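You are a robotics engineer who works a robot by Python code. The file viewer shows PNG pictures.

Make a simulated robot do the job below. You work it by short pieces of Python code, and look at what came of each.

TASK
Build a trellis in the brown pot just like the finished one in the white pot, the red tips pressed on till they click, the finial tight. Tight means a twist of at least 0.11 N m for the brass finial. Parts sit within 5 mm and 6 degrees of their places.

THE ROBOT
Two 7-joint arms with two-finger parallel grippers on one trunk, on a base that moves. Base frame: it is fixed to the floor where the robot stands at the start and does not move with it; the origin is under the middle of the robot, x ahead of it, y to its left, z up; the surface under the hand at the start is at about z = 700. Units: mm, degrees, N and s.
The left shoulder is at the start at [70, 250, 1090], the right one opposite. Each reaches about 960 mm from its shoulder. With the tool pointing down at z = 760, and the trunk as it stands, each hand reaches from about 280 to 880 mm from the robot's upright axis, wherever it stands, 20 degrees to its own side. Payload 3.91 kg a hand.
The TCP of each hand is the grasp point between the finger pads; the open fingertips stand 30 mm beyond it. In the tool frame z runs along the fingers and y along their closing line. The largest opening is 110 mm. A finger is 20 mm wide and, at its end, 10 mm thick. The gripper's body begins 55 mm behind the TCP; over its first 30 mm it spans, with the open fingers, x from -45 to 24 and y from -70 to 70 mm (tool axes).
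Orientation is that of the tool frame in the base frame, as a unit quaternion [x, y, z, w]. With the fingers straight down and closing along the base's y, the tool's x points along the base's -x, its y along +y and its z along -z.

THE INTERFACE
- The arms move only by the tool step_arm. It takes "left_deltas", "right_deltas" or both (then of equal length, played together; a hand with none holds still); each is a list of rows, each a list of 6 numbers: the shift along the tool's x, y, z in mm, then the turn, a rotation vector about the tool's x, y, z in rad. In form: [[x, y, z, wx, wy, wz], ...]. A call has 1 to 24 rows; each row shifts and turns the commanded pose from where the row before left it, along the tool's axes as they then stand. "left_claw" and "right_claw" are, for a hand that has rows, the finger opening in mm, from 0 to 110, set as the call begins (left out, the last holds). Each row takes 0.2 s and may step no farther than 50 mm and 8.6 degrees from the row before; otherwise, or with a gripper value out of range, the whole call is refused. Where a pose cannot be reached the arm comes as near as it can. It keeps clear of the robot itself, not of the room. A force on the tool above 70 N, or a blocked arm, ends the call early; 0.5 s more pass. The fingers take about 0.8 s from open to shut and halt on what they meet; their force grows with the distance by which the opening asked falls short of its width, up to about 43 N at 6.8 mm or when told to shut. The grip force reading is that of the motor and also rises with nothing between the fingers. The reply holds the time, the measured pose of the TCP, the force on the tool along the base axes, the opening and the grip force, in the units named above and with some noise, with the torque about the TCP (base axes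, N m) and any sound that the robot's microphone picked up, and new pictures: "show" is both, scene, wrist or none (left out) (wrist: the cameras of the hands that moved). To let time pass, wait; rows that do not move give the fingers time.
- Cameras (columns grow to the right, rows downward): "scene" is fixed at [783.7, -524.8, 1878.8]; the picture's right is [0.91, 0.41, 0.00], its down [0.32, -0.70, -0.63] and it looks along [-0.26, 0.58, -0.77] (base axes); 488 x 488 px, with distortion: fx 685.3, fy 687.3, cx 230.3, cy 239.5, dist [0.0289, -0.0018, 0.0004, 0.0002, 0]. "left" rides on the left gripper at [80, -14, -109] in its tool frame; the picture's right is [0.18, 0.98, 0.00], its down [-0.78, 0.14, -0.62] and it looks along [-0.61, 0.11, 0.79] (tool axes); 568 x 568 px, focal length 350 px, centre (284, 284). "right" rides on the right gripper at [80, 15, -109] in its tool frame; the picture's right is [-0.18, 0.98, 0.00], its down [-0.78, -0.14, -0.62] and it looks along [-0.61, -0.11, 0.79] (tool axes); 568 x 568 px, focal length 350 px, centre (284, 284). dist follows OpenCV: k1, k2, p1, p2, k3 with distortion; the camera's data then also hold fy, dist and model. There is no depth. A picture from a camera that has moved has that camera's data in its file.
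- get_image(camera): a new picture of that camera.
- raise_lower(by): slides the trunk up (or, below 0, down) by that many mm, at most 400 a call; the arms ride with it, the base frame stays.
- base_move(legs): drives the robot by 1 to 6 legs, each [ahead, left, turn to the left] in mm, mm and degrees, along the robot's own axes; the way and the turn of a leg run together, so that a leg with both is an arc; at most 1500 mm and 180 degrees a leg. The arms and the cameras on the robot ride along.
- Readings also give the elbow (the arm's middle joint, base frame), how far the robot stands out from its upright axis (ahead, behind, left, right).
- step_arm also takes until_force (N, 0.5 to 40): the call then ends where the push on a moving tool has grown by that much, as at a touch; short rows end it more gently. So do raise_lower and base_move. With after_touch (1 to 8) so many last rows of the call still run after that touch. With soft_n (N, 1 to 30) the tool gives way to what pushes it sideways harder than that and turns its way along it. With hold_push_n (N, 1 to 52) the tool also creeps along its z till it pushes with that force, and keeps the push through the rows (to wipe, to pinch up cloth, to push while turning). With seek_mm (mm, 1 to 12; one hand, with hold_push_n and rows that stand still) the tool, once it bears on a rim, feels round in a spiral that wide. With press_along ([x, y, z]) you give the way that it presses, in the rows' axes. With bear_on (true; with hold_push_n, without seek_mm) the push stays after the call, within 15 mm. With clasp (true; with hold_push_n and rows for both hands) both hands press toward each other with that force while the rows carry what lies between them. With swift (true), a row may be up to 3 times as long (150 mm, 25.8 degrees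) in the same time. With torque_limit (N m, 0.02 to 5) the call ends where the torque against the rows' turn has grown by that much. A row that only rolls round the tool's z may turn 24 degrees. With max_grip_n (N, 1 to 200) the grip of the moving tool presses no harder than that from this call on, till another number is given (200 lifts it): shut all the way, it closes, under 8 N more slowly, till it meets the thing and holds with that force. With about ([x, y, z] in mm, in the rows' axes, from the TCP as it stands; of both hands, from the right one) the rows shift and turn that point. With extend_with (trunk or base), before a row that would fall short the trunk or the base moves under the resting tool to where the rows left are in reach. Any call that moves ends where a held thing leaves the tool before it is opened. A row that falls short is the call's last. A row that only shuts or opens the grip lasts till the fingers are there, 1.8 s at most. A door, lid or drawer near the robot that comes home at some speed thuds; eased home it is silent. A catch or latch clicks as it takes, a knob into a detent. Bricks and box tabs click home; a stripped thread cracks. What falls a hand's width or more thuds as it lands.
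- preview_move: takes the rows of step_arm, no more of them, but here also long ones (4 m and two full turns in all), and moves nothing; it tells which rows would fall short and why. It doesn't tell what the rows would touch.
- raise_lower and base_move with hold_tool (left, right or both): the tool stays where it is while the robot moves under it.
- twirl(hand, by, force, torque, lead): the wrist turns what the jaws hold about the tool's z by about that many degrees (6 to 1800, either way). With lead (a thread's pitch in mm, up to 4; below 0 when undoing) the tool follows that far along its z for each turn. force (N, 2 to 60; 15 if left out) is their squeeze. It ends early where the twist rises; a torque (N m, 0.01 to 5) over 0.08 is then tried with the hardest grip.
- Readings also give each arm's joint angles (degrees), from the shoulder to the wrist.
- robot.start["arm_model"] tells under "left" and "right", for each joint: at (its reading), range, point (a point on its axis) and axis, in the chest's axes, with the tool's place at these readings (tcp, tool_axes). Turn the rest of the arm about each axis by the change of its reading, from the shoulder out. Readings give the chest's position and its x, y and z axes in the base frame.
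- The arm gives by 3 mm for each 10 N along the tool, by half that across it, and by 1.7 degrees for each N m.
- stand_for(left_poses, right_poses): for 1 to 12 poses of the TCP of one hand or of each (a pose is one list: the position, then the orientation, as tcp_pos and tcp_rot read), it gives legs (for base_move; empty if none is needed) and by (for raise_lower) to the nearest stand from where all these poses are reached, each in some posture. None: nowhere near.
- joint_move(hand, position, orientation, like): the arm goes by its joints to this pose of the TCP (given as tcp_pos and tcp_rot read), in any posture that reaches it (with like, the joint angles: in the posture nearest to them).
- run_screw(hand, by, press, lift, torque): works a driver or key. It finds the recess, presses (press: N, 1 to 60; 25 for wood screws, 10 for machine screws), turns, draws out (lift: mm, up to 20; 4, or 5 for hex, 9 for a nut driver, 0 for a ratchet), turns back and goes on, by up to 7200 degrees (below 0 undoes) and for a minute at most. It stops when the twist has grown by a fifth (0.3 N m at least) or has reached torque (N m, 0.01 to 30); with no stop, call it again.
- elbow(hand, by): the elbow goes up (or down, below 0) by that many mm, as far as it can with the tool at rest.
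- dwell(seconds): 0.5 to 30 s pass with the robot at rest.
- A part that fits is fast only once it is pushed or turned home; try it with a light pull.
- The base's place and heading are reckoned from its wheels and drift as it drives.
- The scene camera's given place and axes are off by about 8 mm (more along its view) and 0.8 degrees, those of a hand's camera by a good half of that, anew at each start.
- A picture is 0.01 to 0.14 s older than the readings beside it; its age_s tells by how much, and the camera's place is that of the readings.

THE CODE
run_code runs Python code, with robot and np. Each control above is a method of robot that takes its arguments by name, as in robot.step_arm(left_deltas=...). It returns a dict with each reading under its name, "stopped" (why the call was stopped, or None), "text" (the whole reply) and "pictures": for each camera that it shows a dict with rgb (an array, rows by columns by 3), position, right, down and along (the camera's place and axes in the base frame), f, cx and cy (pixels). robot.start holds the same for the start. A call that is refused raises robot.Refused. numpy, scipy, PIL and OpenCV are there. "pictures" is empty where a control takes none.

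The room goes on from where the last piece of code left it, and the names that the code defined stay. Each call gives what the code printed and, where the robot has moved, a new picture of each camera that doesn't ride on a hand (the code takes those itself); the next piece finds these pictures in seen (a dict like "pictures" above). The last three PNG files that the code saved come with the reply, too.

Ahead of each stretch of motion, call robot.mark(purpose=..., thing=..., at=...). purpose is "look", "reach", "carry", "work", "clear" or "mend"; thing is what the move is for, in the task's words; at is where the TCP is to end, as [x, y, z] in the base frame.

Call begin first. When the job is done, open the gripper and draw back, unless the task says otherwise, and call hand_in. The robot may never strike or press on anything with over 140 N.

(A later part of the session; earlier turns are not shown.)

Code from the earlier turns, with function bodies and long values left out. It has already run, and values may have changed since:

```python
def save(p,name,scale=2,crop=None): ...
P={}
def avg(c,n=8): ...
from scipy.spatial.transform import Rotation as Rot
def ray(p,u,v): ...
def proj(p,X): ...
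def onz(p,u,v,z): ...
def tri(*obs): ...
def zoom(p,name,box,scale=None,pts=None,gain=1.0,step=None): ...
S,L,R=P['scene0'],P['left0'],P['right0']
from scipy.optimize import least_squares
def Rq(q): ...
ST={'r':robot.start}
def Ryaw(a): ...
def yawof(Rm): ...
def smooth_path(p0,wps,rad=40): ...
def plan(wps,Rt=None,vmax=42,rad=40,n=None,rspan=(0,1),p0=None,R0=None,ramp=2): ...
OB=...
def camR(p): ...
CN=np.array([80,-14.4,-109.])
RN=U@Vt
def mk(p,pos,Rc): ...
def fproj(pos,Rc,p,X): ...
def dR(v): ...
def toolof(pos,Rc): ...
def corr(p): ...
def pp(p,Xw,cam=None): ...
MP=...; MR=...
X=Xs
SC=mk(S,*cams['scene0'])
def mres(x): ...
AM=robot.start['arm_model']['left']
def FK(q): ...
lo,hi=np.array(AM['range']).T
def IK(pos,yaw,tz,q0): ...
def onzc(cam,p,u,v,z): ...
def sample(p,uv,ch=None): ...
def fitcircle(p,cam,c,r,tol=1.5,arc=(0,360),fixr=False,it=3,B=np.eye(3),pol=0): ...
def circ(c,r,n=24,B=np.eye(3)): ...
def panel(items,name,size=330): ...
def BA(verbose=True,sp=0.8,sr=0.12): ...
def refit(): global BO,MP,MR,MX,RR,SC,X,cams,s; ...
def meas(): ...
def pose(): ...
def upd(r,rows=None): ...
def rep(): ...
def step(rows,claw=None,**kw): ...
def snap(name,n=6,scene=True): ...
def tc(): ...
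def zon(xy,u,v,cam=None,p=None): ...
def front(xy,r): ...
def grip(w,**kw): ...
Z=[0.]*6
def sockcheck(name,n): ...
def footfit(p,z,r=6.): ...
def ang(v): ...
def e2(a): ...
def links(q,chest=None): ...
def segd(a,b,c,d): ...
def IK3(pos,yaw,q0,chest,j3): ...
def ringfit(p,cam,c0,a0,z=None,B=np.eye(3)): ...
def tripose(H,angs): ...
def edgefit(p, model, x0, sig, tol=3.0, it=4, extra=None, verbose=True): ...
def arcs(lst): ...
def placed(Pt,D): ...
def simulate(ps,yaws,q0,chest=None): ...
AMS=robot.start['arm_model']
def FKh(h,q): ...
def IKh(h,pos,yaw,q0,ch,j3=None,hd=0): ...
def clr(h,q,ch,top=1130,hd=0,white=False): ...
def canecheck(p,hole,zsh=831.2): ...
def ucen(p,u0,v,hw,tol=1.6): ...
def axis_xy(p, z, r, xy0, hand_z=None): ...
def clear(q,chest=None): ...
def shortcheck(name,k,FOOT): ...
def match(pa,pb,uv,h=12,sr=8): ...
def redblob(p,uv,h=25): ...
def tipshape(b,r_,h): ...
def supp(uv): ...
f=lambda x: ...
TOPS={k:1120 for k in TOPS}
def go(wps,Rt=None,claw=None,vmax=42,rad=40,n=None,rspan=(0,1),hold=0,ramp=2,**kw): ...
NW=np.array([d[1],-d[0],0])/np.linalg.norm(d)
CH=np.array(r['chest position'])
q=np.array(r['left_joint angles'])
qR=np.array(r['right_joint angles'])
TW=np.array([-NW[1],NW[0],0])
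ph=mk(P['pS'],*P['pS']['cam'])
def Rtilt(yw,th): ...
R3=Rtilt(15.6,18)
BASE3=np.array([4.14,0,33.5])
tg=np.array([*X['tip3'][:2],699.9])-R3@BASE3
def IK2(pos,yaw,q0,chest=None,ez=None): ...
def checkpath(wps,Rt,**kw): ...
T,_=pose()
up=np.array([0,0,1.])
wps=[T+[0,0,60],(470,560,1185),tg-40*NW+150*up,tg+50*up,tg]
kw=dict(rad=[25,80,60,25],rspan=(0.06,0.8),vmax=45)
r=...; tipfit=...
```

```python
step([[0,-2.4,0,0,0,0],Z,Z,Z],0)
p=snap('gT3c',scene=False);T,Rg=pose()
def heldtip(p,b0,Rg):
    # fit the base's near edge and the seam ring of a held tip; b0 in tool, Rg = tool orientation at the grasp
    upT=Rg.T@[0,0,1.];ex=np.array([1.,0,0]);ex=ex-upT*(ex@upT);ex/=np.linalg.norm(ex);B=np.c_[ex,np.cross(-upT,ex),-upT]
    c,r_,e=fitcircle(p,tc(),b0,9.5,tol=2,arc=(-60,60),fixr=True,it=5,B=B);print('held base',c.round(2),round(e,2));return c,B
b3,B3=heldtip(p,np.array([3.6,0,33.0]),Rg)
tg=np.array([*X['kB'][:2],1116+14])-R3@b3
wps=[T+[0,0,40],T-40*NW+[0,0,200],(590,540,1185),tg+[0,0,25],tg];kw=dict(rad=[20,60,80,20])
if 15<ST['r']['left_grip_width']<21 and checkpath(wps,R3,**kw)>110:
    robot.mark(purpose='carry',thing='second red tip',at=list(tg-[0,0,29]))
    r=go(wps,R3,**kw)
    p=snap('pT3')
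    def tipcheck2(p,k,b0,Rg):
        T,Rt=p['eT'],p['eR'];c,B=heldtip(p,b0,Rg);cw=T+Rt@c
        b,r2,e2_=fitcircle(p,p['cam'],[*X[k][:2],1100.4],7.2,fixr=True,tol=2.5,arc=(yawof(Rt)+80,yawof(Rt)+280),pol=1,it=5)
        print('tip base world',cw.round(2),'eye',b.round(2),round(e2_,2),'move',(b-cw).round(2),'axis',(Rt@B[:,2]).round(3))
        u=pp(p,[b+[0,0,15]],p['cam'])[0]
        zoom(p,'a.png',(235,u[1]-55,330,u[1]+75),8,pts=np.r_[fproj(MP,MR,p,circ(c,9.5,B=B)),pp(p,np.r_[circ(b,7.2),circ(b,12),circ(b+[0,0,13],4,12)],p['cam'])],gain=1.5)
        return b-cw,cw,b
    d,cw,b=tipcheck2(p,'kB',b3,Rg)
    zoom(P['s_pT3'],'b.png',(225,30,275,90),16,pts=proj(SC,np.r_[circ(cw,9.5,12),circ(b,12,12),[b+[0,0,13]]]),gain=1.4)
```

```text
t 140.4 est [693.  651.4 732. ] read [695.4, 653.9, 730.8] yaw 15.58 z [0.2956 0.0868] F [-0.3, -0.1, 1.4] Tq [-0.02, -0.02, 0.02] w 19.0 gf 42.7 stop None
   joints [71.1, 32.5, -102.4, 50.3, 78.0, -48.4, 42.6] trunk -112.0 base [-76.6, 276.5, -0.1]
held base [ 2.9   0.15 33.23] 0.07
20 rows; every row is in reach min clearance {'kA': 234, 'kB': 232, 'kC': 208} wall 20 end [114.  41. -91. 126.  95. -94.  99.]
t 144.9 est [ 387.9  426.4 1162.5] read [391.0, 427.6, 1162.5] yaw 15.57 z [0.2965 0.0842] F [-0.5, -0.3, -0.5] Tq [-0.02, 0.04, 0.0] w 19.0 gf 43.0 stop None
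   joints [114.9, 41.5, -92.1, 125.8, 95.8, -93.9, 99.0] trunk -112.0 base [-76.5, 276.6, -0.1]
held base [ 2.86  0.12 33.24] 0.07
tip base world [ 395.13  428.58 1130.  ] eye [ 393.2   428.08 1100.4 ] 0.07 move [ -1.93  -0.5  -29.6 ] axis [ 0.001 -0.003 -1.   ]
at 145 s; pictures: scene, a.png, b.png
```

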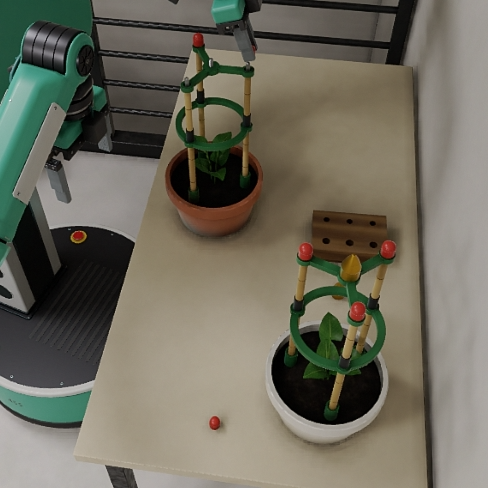

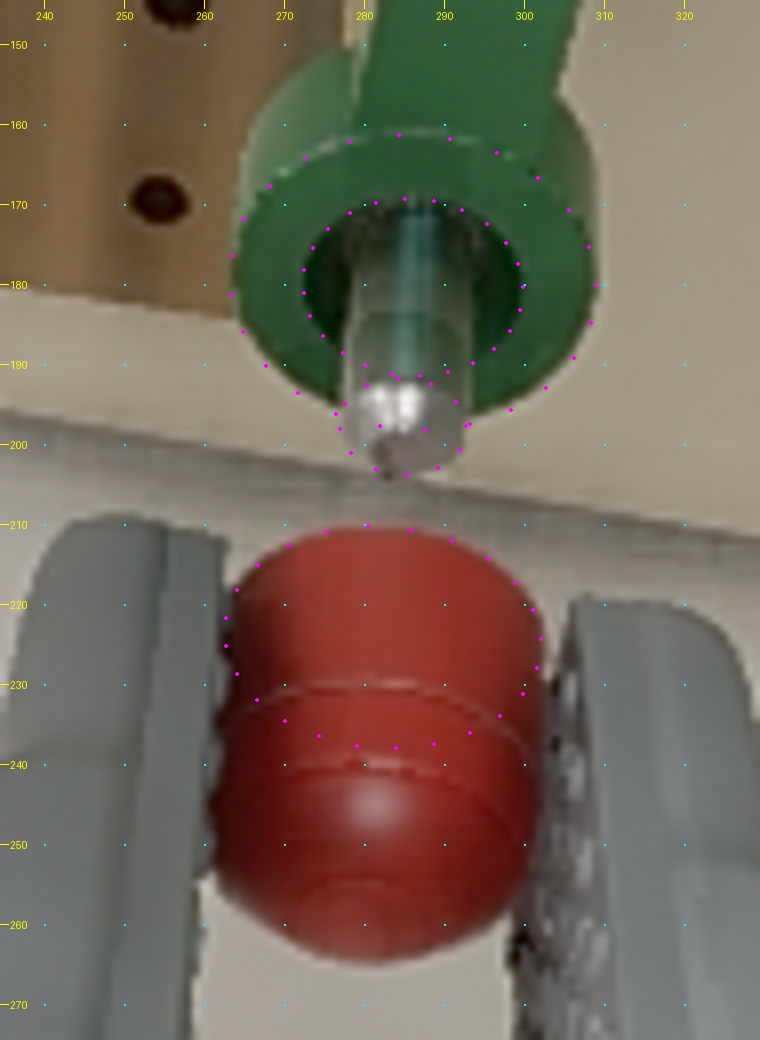

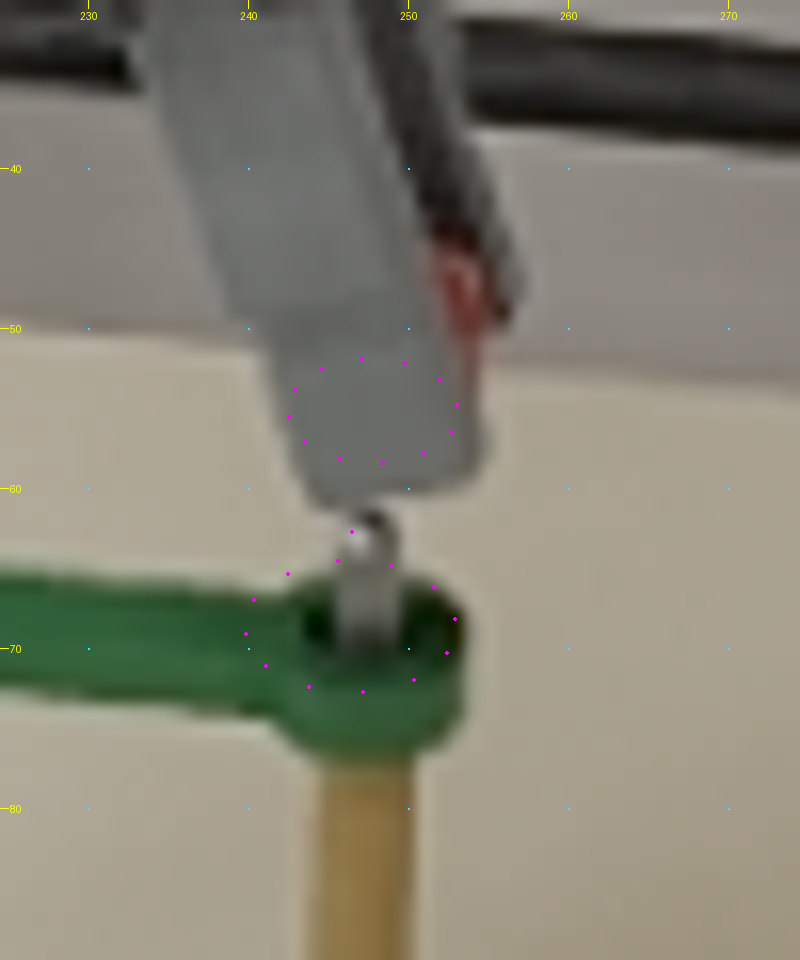

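```python
def wrows(ds):
    Rt=pose()[1];return [[*map(float,Rt.T@np.array(d,float)),0,0,0] for d in ds]
robot.mark(purpose='work',thing='second red tip pressed on',at=list(pose()[0]+d))
r=step(wrows([[-1.6,-0.5,-4]]+[[0,0,-4]]*4+[[0,0,-2.5]]*8),until_force=25)
T,Rt=pose();print('tip base z',(T+Rt@b3)[2])
p=snap('iT3')
if 'snap' in r['text']:
    robot.mark(purpose='work',thing='second red tip, light pull',at=list(T+[0,0,4]))
    r=step(wrows([[0,0,2]]*2)+[Z],until_force=3)
    p=snap('uT3')
    panel([(P['iT3'],(281,215),45,None),(p,(281,215),45,None),(P['s_iT3'],(235,85),45,None),(P['s_uT3'],(235,85),45,None)],'a.png',450)
else: panel([(P['iT3'],(281,215),45,None),(P['s_iT3'],(235,85),45,None)],'a.png',450)
```

```text
t 148.2 est [ 385.5  424.7 1135.7] read [388.0, 427.9, 1135.8] yaw 15.69 z [0.3019 0.079 ] F [0.3, 0.0, 4.0] Tq [0.01, -0.04, 0.02] w 19.0 gf 42.8 stop stopped in row 13 (left hand): the force on the tool changed by as much as was asked; the commanded pose now lies on the row's line, as far along as the tool got
   joints [112.1, 41.9, -93.2, 128.0, 92.0, -92.3, 101.2] trunk -111.0 base [-76.5, 276.6, -0.1]
   | heard: snap
   | stopped in row 13 (left hand): the force on the tool changed by as much as was asked; the commanded pose now lies on the row's line, as far along as the tool got
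tip base z 1103.2619010914611
t 149.1 est [ 385.4  425.  1139.1] read [387.8, 428.4, 1138.3] yaw 15.73 z [0.3001 0.0805] F [0.1, 0.2, -0.7] Tq [0.01, -0.01, 0.02] w 19.0 gf 42.9 stop None
   joints [112.4, 41.8, -93.0, 127.7, 92.8, -92.7, 100.8] trunk -111.0 base [-76.6, 276.5, -0.1]
at 149 s; pictures: scene, t.png, a.png
```

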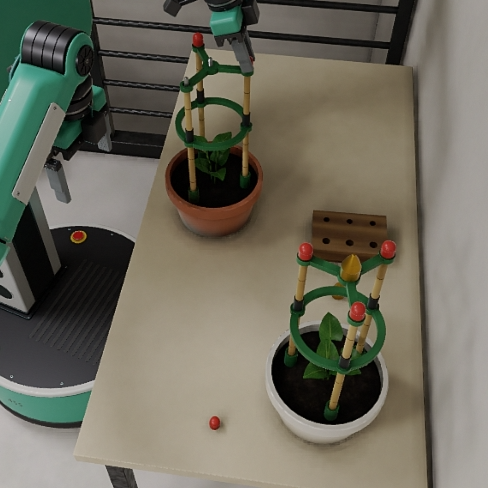

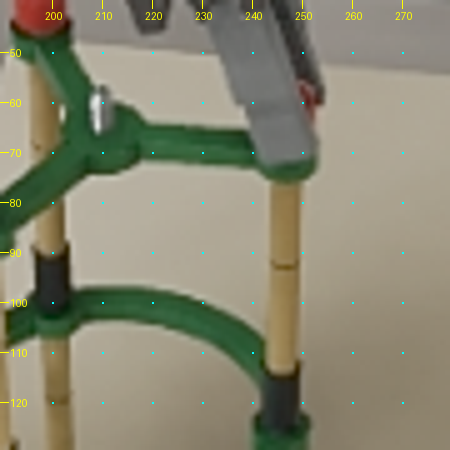

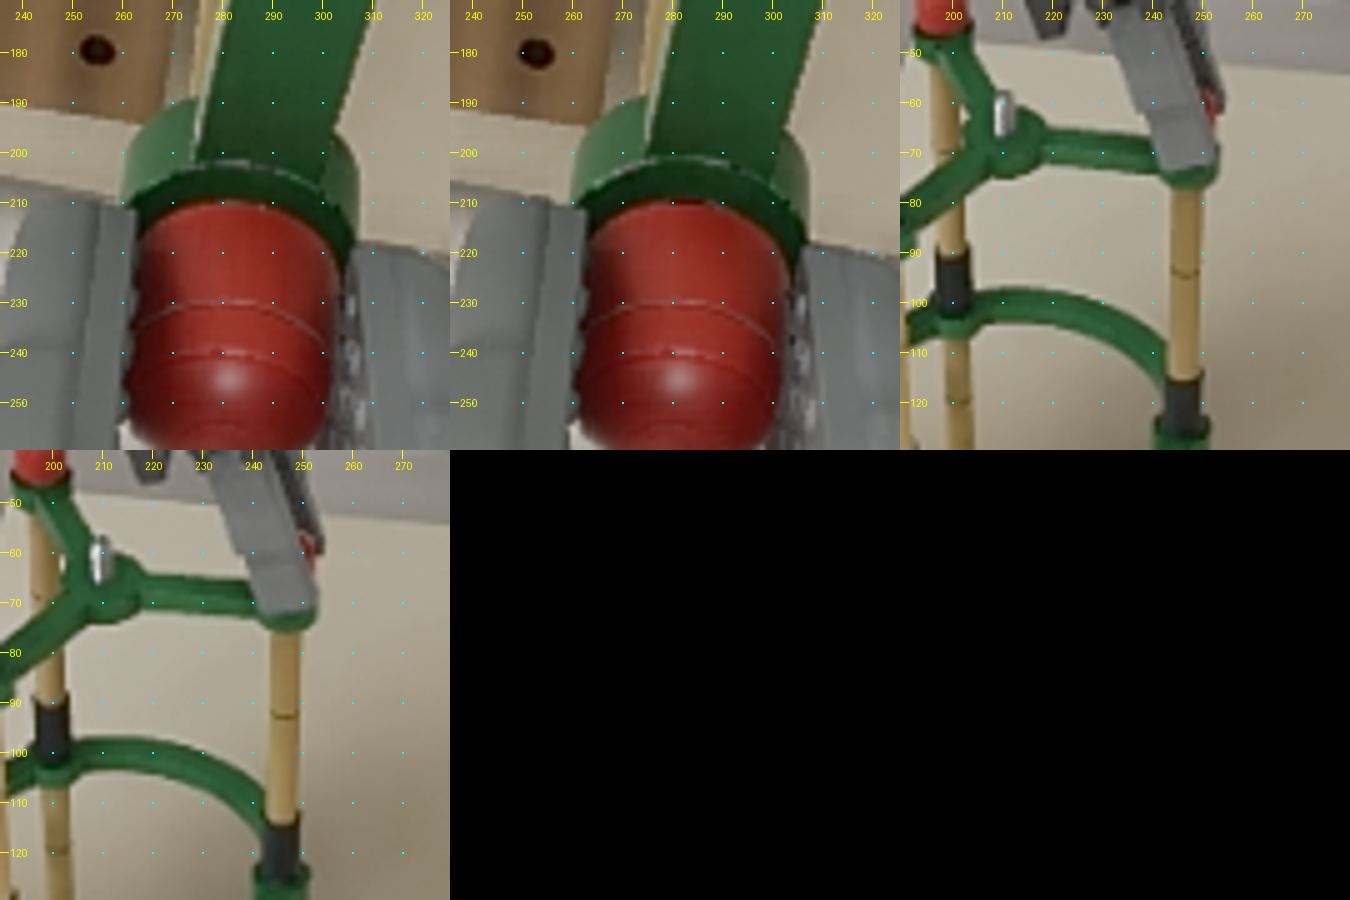

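```python
pr=avg('right',8);P['r1']=pr;r=ST['r'];pr['T'],pr['R']=np.array(r['right_tcp_pos'],float),Rq(r['right_tcp_rot']);print(r['right_grip_width'],pr['R'].T@(pr['position']-pr['T']),(pr['R'].T@camR(pr)).T.round(4))
zoom(R,'a.png',(50,220,200,370),6,gain=2.0)
zoom(R,'b.png',(380,180,530,330),6,gain=1.3)
save(pr,'c.png',2)
```

```text
110.0 [  81.42226636   14.37773364 -111.06635547] [[-1.793e-01  9.838e-01 -4.000e-04]
 [-7.753e-01 -1.415e-01 -6.155e-01]
 [-6.056e-01 -1.100e-01  7.881e-01]]
at 149 s; pictures: a.png, b.png, c.png
```

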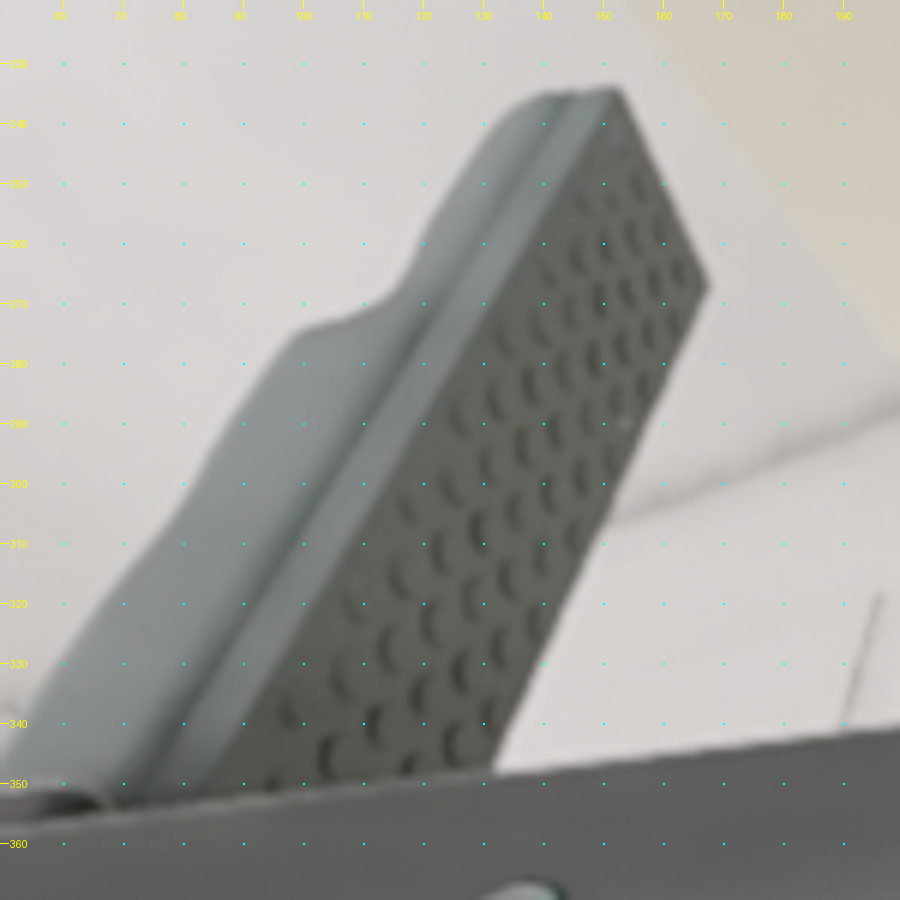

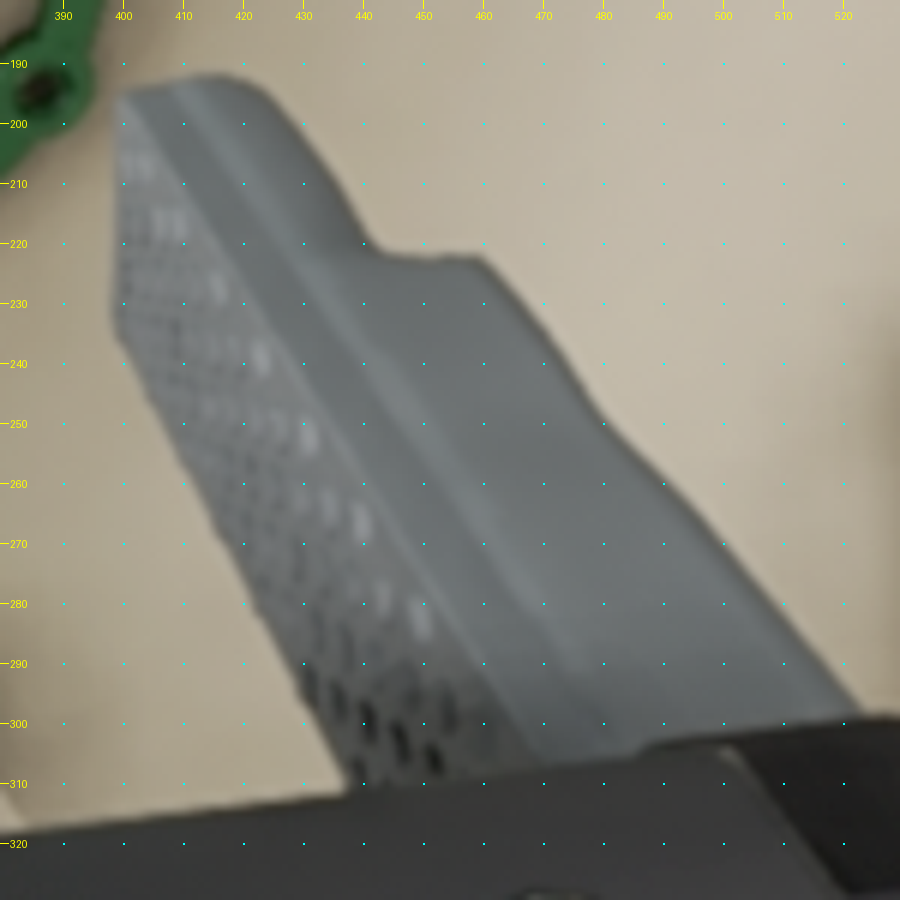

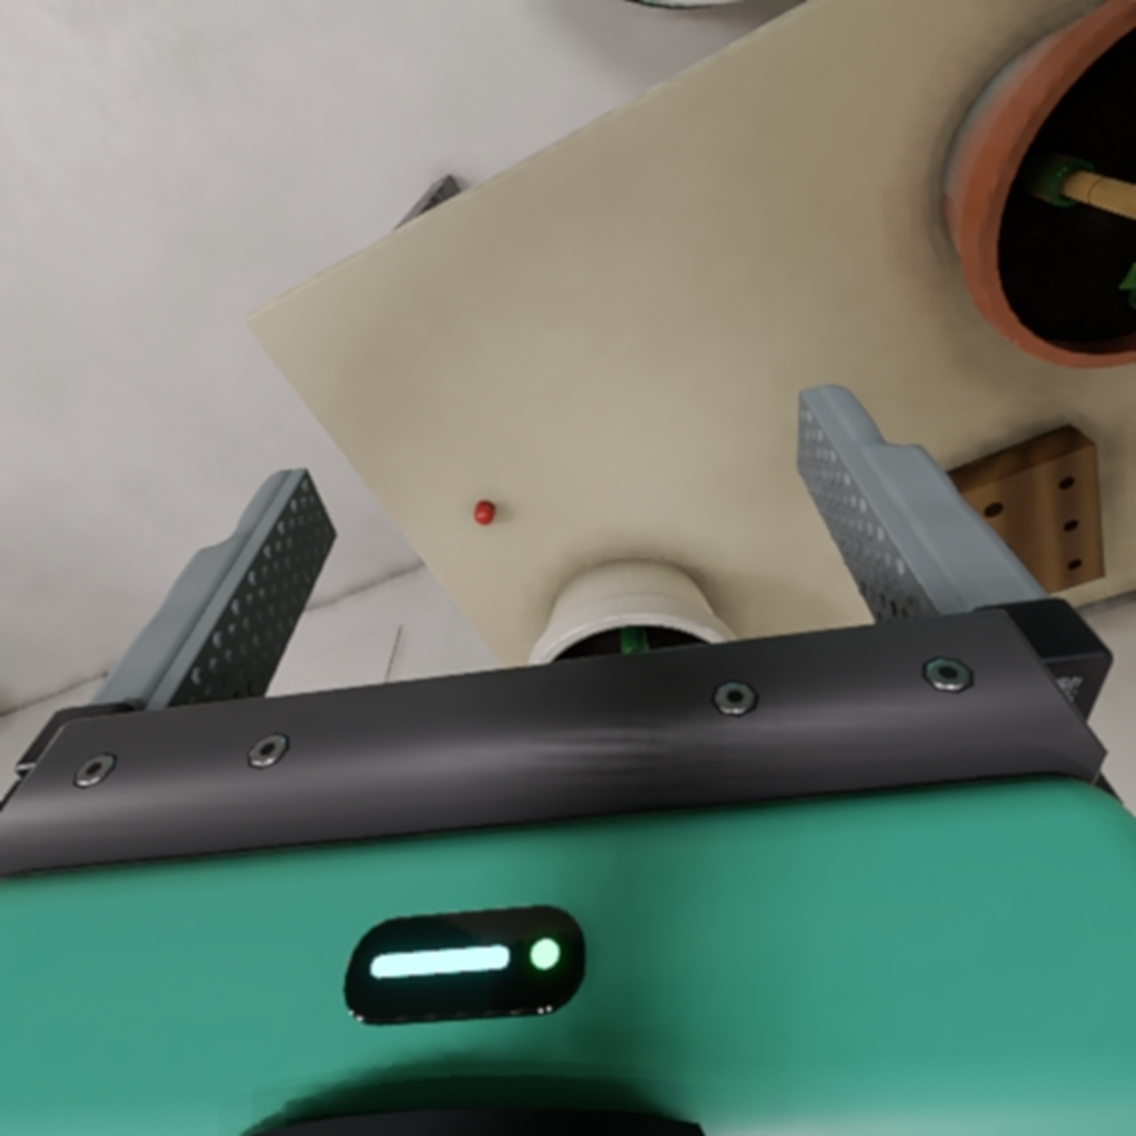

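```python
CNR=np.array([80,14.6,-109.]);RNR=np.array([[-0.1785,0.9839,0],[-0.7755,-0.1407,-0.6155],[-0.6056,-0.1099,0.7882]]).T;U_,_,Vt=np.linalg.svd(RNR);RNR=U_@Vt
R['T'],R['R']=np.array(robot.start['right_tcp_pos'],float),Rq(robot.start['right_tcp_rot'])
def toolest(p,cn,rn,bo):
    R1=camR(p)@rn.T;T1=p['position']-R1@cn;Q=dR([0,0,bo[2]]);return Q@(T1+p['T'])/2+[bo[0],bo[1],0],Q@Rot.from_matrix([R1,p['R']]).mean().as_matrix()
T0r,R0r=toolest(R,CNR,RNR,[0,0,0]);T1r,R1r=toolest(pr,CNR,RNR,BO)
rb=redblob(pr,(242,256),12);t1=(rb.max(0)+rb.min(0))/2;print(t1)
RFC=[(1,-1,152.7,233.7),(-1,-1,168,267),(1,1,399,195),(-1,1,398,234)];RFE=[(1,-1,82,350),(-1,-1,131.3,348),(1,1,469.5,306),(-1,1,437.3,311.5)]
def f(x):
    mp,mR=CNR+RNR@x[:3],RNR@dR(x[3:6]);r=[]
    for sx,sy,u,v in RFC: r+=list((fproj(mp,mR,R,[sx*9.7,sy*55.85,30])[0]-[u,v])/0.5)
    for sx,sy,u,v in RFE:
        a,b=fproj(mp,mR,R,[[sx*9.7,sy*55.85,z] for z in(30,-20)]);d=(b-a)/np.linalg.norm(b-a);r.append((d[0]*(v-a[1])-d[1]*(u-a[0]))/0.7)
    for (T,Rm,e,ob) in((T0r,R0r,x[6:12],OB['right0']),(T1r,R1r,x[12:18],dict(tip1=t1,hL1=(533.5,241.5),hS1=(497,254.5),kA=(536,92.5)))):
        Rm=dR(e[3:])@Rm;T=T+e[:3]
        for n,uv in ob.items(): r+=list((fproj(T+Rm@mp,Rm@mR,R,X[n])[0]-uv)/(0.7 if n[0] in'rt' else 1.5))
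    return np.r_[r,x[:6]/[4,4,7,.5,.5,.5],x[6:12]/[.8,.8,.8,.12,.12,.12],x[12:18]/[1.5,1.5,.8,.12,.12,.2]]
s_=least_squares(f,np.zeros(18),loss='soft_l1');print(s_.x.round(2),s_.fun[:28].round(1))
MPR,MRR=CNR+RNR@s_.x[:3],RNR@dR(s_.x[3:6]);TR1,RR1=T1r+s_.x[12:15],dR(s_.x[15:18])@R1r;print(MPR,TR1)
r=ST['r'];CH=np.array(r['chest position']);qR=np.array(r['right_joint angles'])
tgR=np.array([*X['tip1'][:2],733.3]);wpsR=[(500,-50,1080),tgR+[0,0,110],tgR]
rowsR,psR=plan(wpsR,0,rad=[100,60],p0=TR1,R0=RR1,ramp=3);print(len(rowsR),robot.preview_move(right_deltas=rowsR)['text'])
for p_ in psR:
    qR,e=IKh('right',p_,0,qR,CH)
print(qR.round(),e,(CH+FKh('right',qR)[2][3]).round(),clr('right',qR,CH),clr('right',qR,CH,1140,white=True))
```

```text
[241.75 256.  ]
[ 3.84  2.   -2.12  0.09  0.12 -0.48 -0.09 -0.14  0.15 -0.03 -0.01  0.01
  1.24 -0.21 -0.01 -0.02 -0.06 -0.05] [-0.4 -0.6  0.1  0.6  0.6 -0.6  0.3 -0.2  0.8 -0.3 -1.4  0.1  0.  -1.
 -0.1 -0.  -0.2  0.5 -0.   0.6  0.6  0.4 -0.6  0.2 -0.7  0.4 -0.  -0.3]
[  79.05453012   18.32889173 -111.90275333] [ 274.40655498   65.18770186 1154.5240371 ]
18 every row is in reach
[  53.   44.  -73.   78. -114.   76. -147.] 0.0 [ 235. -239. 1023.] [456, 512, 523] [200, 265, 154]
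at 149 s; pictures: scene
```

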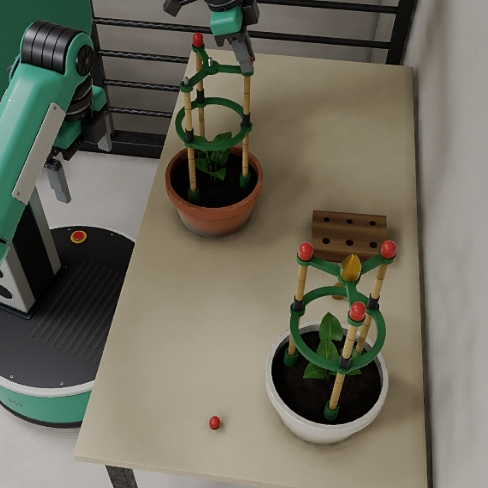

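```python
T,_=pose()
robot.mark(purpose='work',thing='second red tip, set back',at=list(T-[0,0,4]))
step(wrows([[0,0,-2],[0,0,-1.7]]))
robot.mark(purpose='clear',thing='second red tip',at=[430,680,1205])
grip(42)
T,_=pose()
rowsL,psL=plan([T+[0,0,75],(430,680,1205)],15.6,rad=[35],rspan=(0.25,1),vmax=30)
rowsL+=[Z]*(len(rowsR)-len(rowsL));print(len(rowsL),robot.preview_move(left_deltas=rowsL,right_deltas=rowsR)['text'])
LEFT=dict(MP=MP,MR=MR,CN=CN,RN=RN,AM=AM)
HAND='right'
def meas():
    r=ST['r'];q=robot.get_image(camera=HAND)['pictures'][HAND]
    Rc=camR(q);R1=Rc@RN.T;T1=q['position']-R1@CN
    R2=Rq(r[HAND+'_tcp_rot']);T2=np.array(r[HAND+'_tcp_pos'],float)
    T=(T1+T2)/2;Rm=Rot.from_matrix([R1,R2]).mean().as_matrix();Q=dR([0,0,BO[2]])
    return Q@T+[BO[0],BO[1],0],Q@Rm
def rep():
    r=ST['r'];T,Rm=pose();h=HAND
    print(h,'t',r['t'],'est',T.round(1),'read',r[h+'_tcp_pos'],'yaw %.2f'%yawof(Rm),'z',Rm[:2,2].round(4),'F',r[h+'_contact_force'],'Tq',r[h+'_wrist_torque'],'w',r[h+'_grip_width'],'gf',r[h+'_grasp_force'],'stop',r['stopped'])
    print('   joints',r[h+'_joint angles'],'trunk',r['trunk travel left (down, up)'][0]+525,'base',r['robot x, y, heading'])
    for l in r['text'].split('\n'):
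        if not l.startswith(('t:','left_','right_','trunk travel','robot x','stands out','chest ','left joints allow','right joints allow')): print('   |',l)
def step(rows,claw=None,**kw):
    a={HAND+'_deltas':rows,**kw}
    if claw is not None: a[HAND+'_claw']=claw
    r=upd(robot.step_arm(**a),None if any(k in kw for k in('hold_push_n','soft_n','about')) else rows);rep();return r
def snap(name,n=6,scene=True):
    p=avg(HAND,n); r=ST['r'];p['T'],p['R']=np.array(r[HAND+'_tcp_pos'],float),Rq(r[HAND+'_tcp_rot']); p['w']=r[HAND+'_grip_width']; P[name]=p
    p['eT'],p['eR']=pose(); p['cam']=(p['eT']+p['eR']@MP,p['eR']@MR)
    if scene: P['s_'+name]=avg('scene',n)
    return p
MP,MR,CN,RN,AM=MPR,MRR,CNR,RNR,AMS['right'];ST['T'],ST['R']=TR1,RR1
robot.mark(purpose='reach',thing='third red tip',at=list(tgR))
r=step(rowsR,42,left_deltas=rowsL);print(r['left_tcp_pos'],r['left_joint angles'])
p=snap('gT1')
b=tipfit(p,X['tip1'][:2]);print('in tool',p['eR'].T@(b-p['eT']))
zoom(p,'a.png',(180,150,380,340),5,pts=np.r_[pp(p,np.r_[circ(b,9.5),circ(b+[0,0,11],9.5)],p['cam']),fproj(MP,MR,p,[[sx*9.7,sy*(p['w']/2+.85),30] for sx in(1,-1) for sy in(1,-1)])],gain=1.3)
zoom(P['s_gT1'],'b.png',(165,20,275,155),8,gain=1.4)
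```

```text
t 149.8 est [ 385.3  425.1 1135.6] read [387.5, 427.1, 1136.4] yaw 15.72 z [0.2991 0.0813] F [0.8, 0.3, 0.4] Tq [-0.03, -0.02, 0.02] w 19.0 gf 42.8 stop None
   joints [112.1, 41.8, -93.2, 127.8, 92.3, -92.6, 101.0] trunk -111.0 base [-76.6, 276.6, -0.1]
t 150.3 est [ 385.5  425.3 1135.1] read [388.4, 428.5, 1134.2] yaw 15.75 z [0.2983 0.0822] F [0.8, -0.7, 0.0] Tq [0.0, -0.01, 0.02] w 42.0 gf 0.2 stop None
   joints [112.1, 41.8, -93.2, 127.9, 92.3, -92.5, 101.0] trunk -111.0 base [-76.6, 276.6, -0.1]
18 every row is in reach
right t 155.1 est [542.9 -60.5 733.4] read [543.6, -58.5, 732.9] yaw -0.01 z [-0.0016  0.001 ] F [-0.2, 0.0, 0.7] Tq [0.01, -0.02, 0.0] w 41.8 gf 0.1 stop None
   joints [61.8, 45.6, -87.6, 78.4, -106.4, 68.8, -144.5] trunk -111.0 base [-76.6, 276.6, -0.1]
[432.9, 682.9, 1203.7] [113.2, 67.4, -88.9, 104.7, 104.7, -109.3, 55.3]
tip [544.96 -59.51   9.89] 0.18
in tool [-2.12526203  0.98721088 33.53937044]
at 155 s; pictures: scene, a.png, b.png
```

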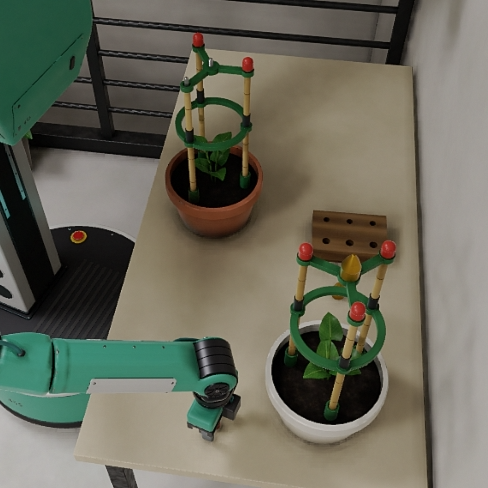

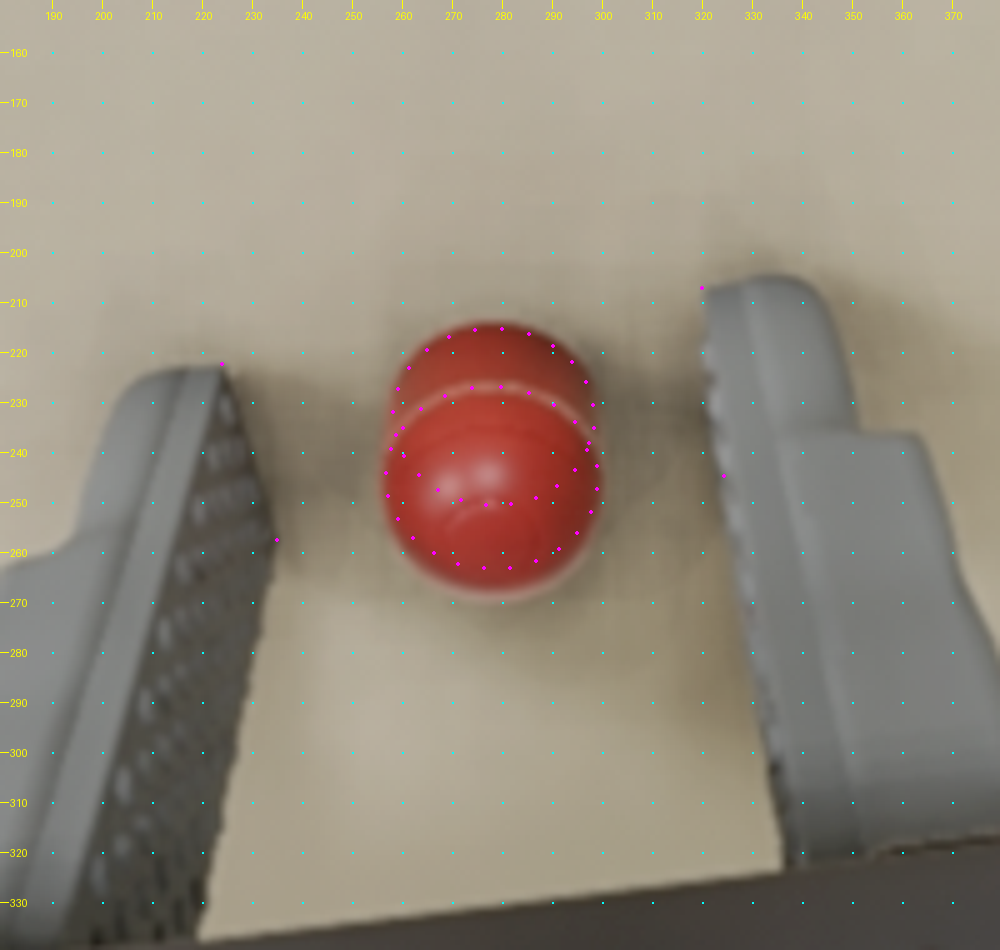

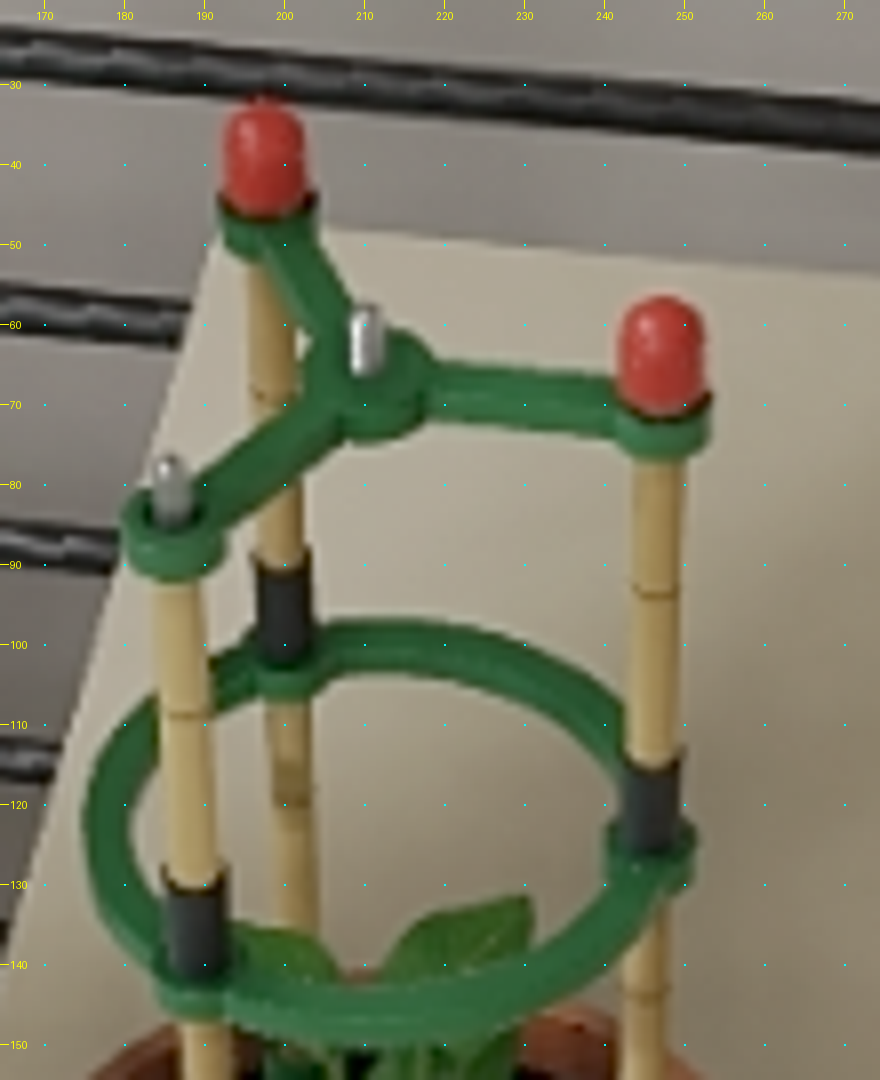

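```python
def FK(q): return FKh(HAND,q)
def checkpath(wps,Rt,**kw):
    rows,ps=plan(wps,Rt,**kw);q=np.array(ST['r'][HAND+'_joint angles']);Rs=[pose()[1]];ch=np.array(ST['r']['chest position'])
    for w in rows: Rs.append(Rs[-1]@Rot.from_rotvec(w[3:]).as_matrix())
    qs=simulate(ps,Rs,q);m=min(min(clr(HAND,x,ch)) for x in qs);mw=min(min(clr(HAND,x,ch,1140,white=True)) for x in qs)
    pv=robot.preview_move(**{HAND+'_deltas':rows[:24]})['text']
    print(len(rows),'rows;',pv,'min clearance brown',m,'white',mw,'end',qs[-1].round());return min(m,mw) if 'every row' in pv else 0
step([[-1.5,1.0,0,0,0,0],Z,Z,Z],0)
p=snap('gT1c',scene=False);T,Rg=pose();FOOT=T[2]-699.9
b1,B1=heldtip(p,np.array([-0.8,0,FOOT]),Rg)
tg=np.array([*X['kA'][:2],1116+18])-Ryaw(0)@b1
wps=[T+[0,0,150],(420,130,1170),tg+[0,0,30],tg];kw=dict(rad=[90,100,25])
if 15<ST['r']['right_grip_width']<21 and checkpath(wps,0,**kw)>110:
    robot.mark(purpose='carry',thing='third red tip',at=list(tg-[0,0,32]))
    r=go(wps,0,**kw)
    p=snap('pT1')
    d,cw,b=tipcheck2(p,'kA',b1,Rg)
    zoom(P['s_pT1'],'b.png',(165,45,215,105),16,pts=proj(SC,np.r_[circ(cw,9.5,12),circ(b,12,12),[b+[0,0,13]]]),gain=1.4)
```

```text
right t 155.9 est [543.9 -59.6 733.3] read [544.9, -57.2, 732.3] yaw -0.02 z [-0.0026  0.0007] F [0.2, 0.1, 0.5] Tq [0.0, -0.01, 0.0] w 18.3 gf 42.9 stop None
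   joints [61.9, 45.2, -87.6, 78.0, -106.3, 68.9, -144.6] trunk -111.0 base [-76.6, 276.6, -0.1]
held base [-0.33 -0.12 33.4 ] 0.04
21 rows; every row is in reach min clearance brown 225 white 144 end [101.   8. -76. 109. -74. 101. -76.]
right t 161.3 est [ 311.1  343.4 1166.5] read [312.4, 344.4, 1165.0] yaw 0.03 z [ 0.0006 -0.0004] F [-0.5, -0.4, 0.2] Tq [0.03, 0.03, 0.0] w 18.3 gf 42.8 stop None
   joints [106.8, 9.9, -81.1, 110.3, -70.7, 95.0, -77.4] trunk -111.0 base [-76.6, 276.6, -0.1]
held base [-0.23 -0.12 33.4 ] 0.09
tip base world [ 311.36  343.22 1133.11] eye [ 310.54  345.01 1100.4 ] 0.09 move [ -0.83   1.79 -32.71] axis [ 0.003 -0.001 -1.   ]
at 161 s; pictures: scene, a.png, b.png
```

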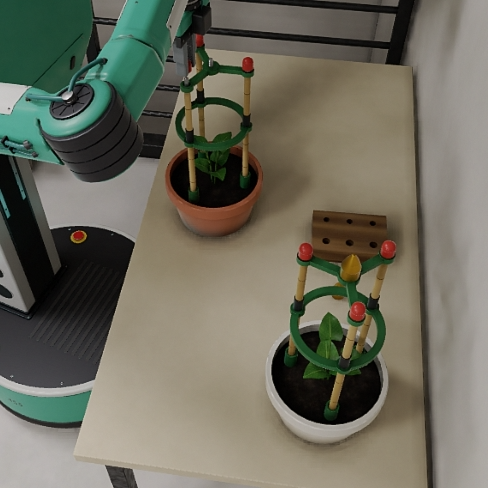

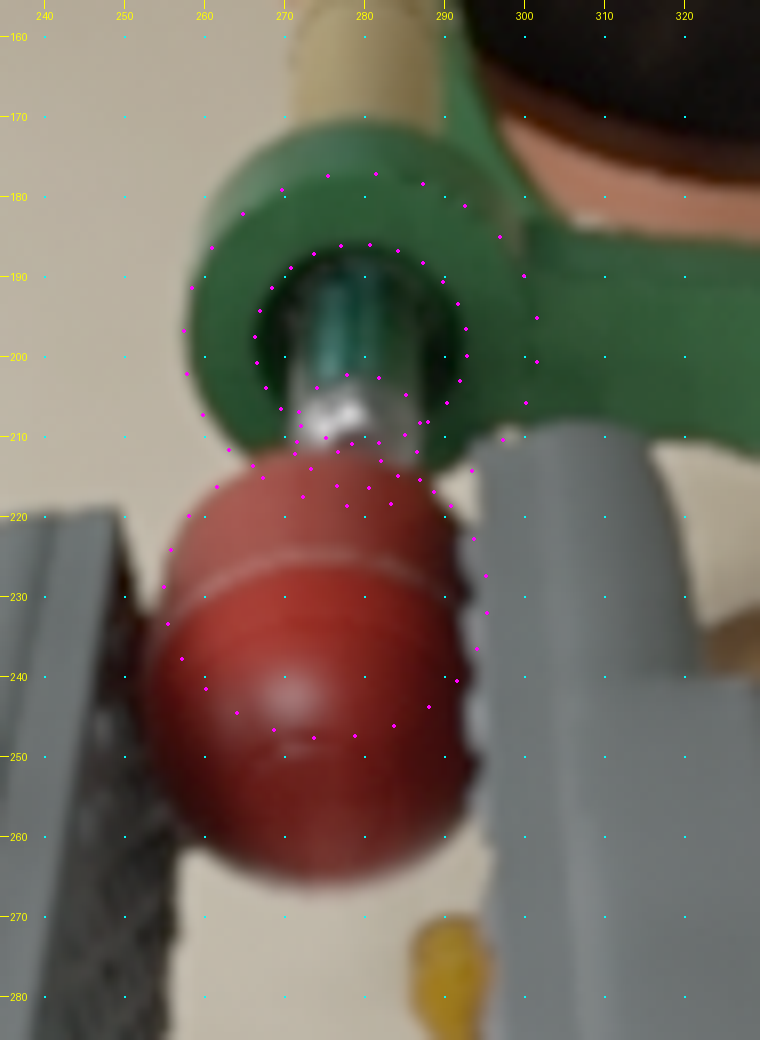

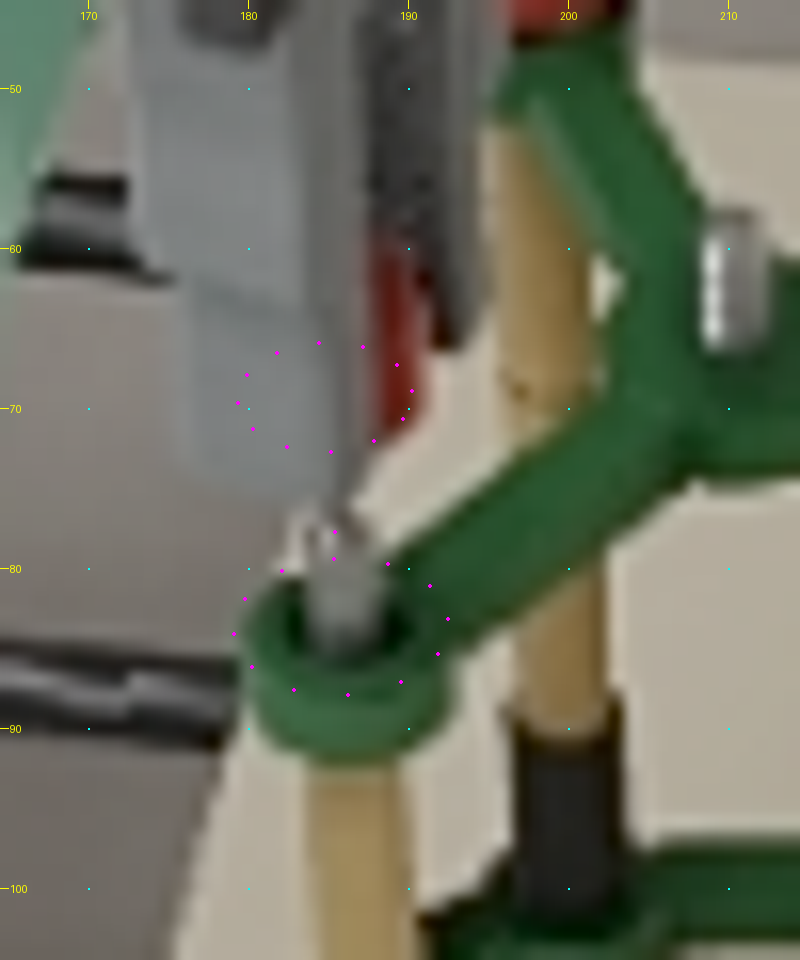

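```python
robot.mark(purpose='work',thing='third red tip pressed on',at=list(pose()[0]+d))
r=step(wrows([[-0.8,1.8,-5]]+[[0,0,-4.5]]*4+[[0,0,-2.5]]*8),until_force=25)
T,Rt=pose();print('tip base z',(T+Rt@b1)[2])
p=snap('iT1')
if 'snap' in r['text']:
    robot.mark(purpose='work',thing='third red tip, light pull',at=list(T+[0,0,4]))
    r=step(wrows([[0,0,2]]*2)+[Z],until_force=3)
    p=snap('uT1')
    panel([(P['iT1'],(277,215),45,None),(p,(277,215),45,None),(P['s_iT1'],(200,100),45,None),(P['s_uT1'],(200,100),45,None)],'a.png',450)
else: panel([(P['iT1'],(277,215),45,None),(P['s_iT1'],(200,100),45,None)],'a.png',450)
panel([(P['gS'],(300,168),22,None),(P['iS'],(298,168),22,None),(P['pS'],(298,168),22,None),(P['g1'],(58,150),30,None),(P['hC'],(91,278),20,None),(P['u2'],(75,160),25,None)],'b.png',450)
```

```text
right t 164.6 est [ 310.9  345.7 1136.2] read [312.8, 347.7, 1135.5] yaw 0.02 z [0.0033 0.0001] F [0.3, -0.6, 3.8] Tq [0.02, -0.02, 0.0] w 18.3 gf 42.9 stop stopped in row 13 (right hand): the force on the tool changed by as much as was asked; the commanded pose now lies on the row's line, as far along as the tool got
   joints [105.0, 9.6, -83.6, 111.6, -73.3, 92.7, -76.8] trunk -111.0 base [-76.5, 276.6, -0.1]
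   | heard: snap
   | stopped in row 13 (right hand): the force on the tool changed by as much as was asked; the commanded pose now lies on the row's line, as far along as the tool got
tip base z 1102.8382045690867
right t 165.5 est [ 310.5  345.5 1139.9] read [311.5, 347.2, 1138.1] yaw 0.00 z [ 0.0024 -0.0001] F [0.1, -0.7, 0.1] Tq [0.0, 0.0, 0.02] w 18.3 gf 42.9 stop None
   joints [105.1, 9.6, -83.4, 111.7, -73.1, 92.8, -76.7] trunk -111.0 base [-76.6, 276.6, -0.1]
at 166 s; pictures: scene, a.png, t.png, b.png
```

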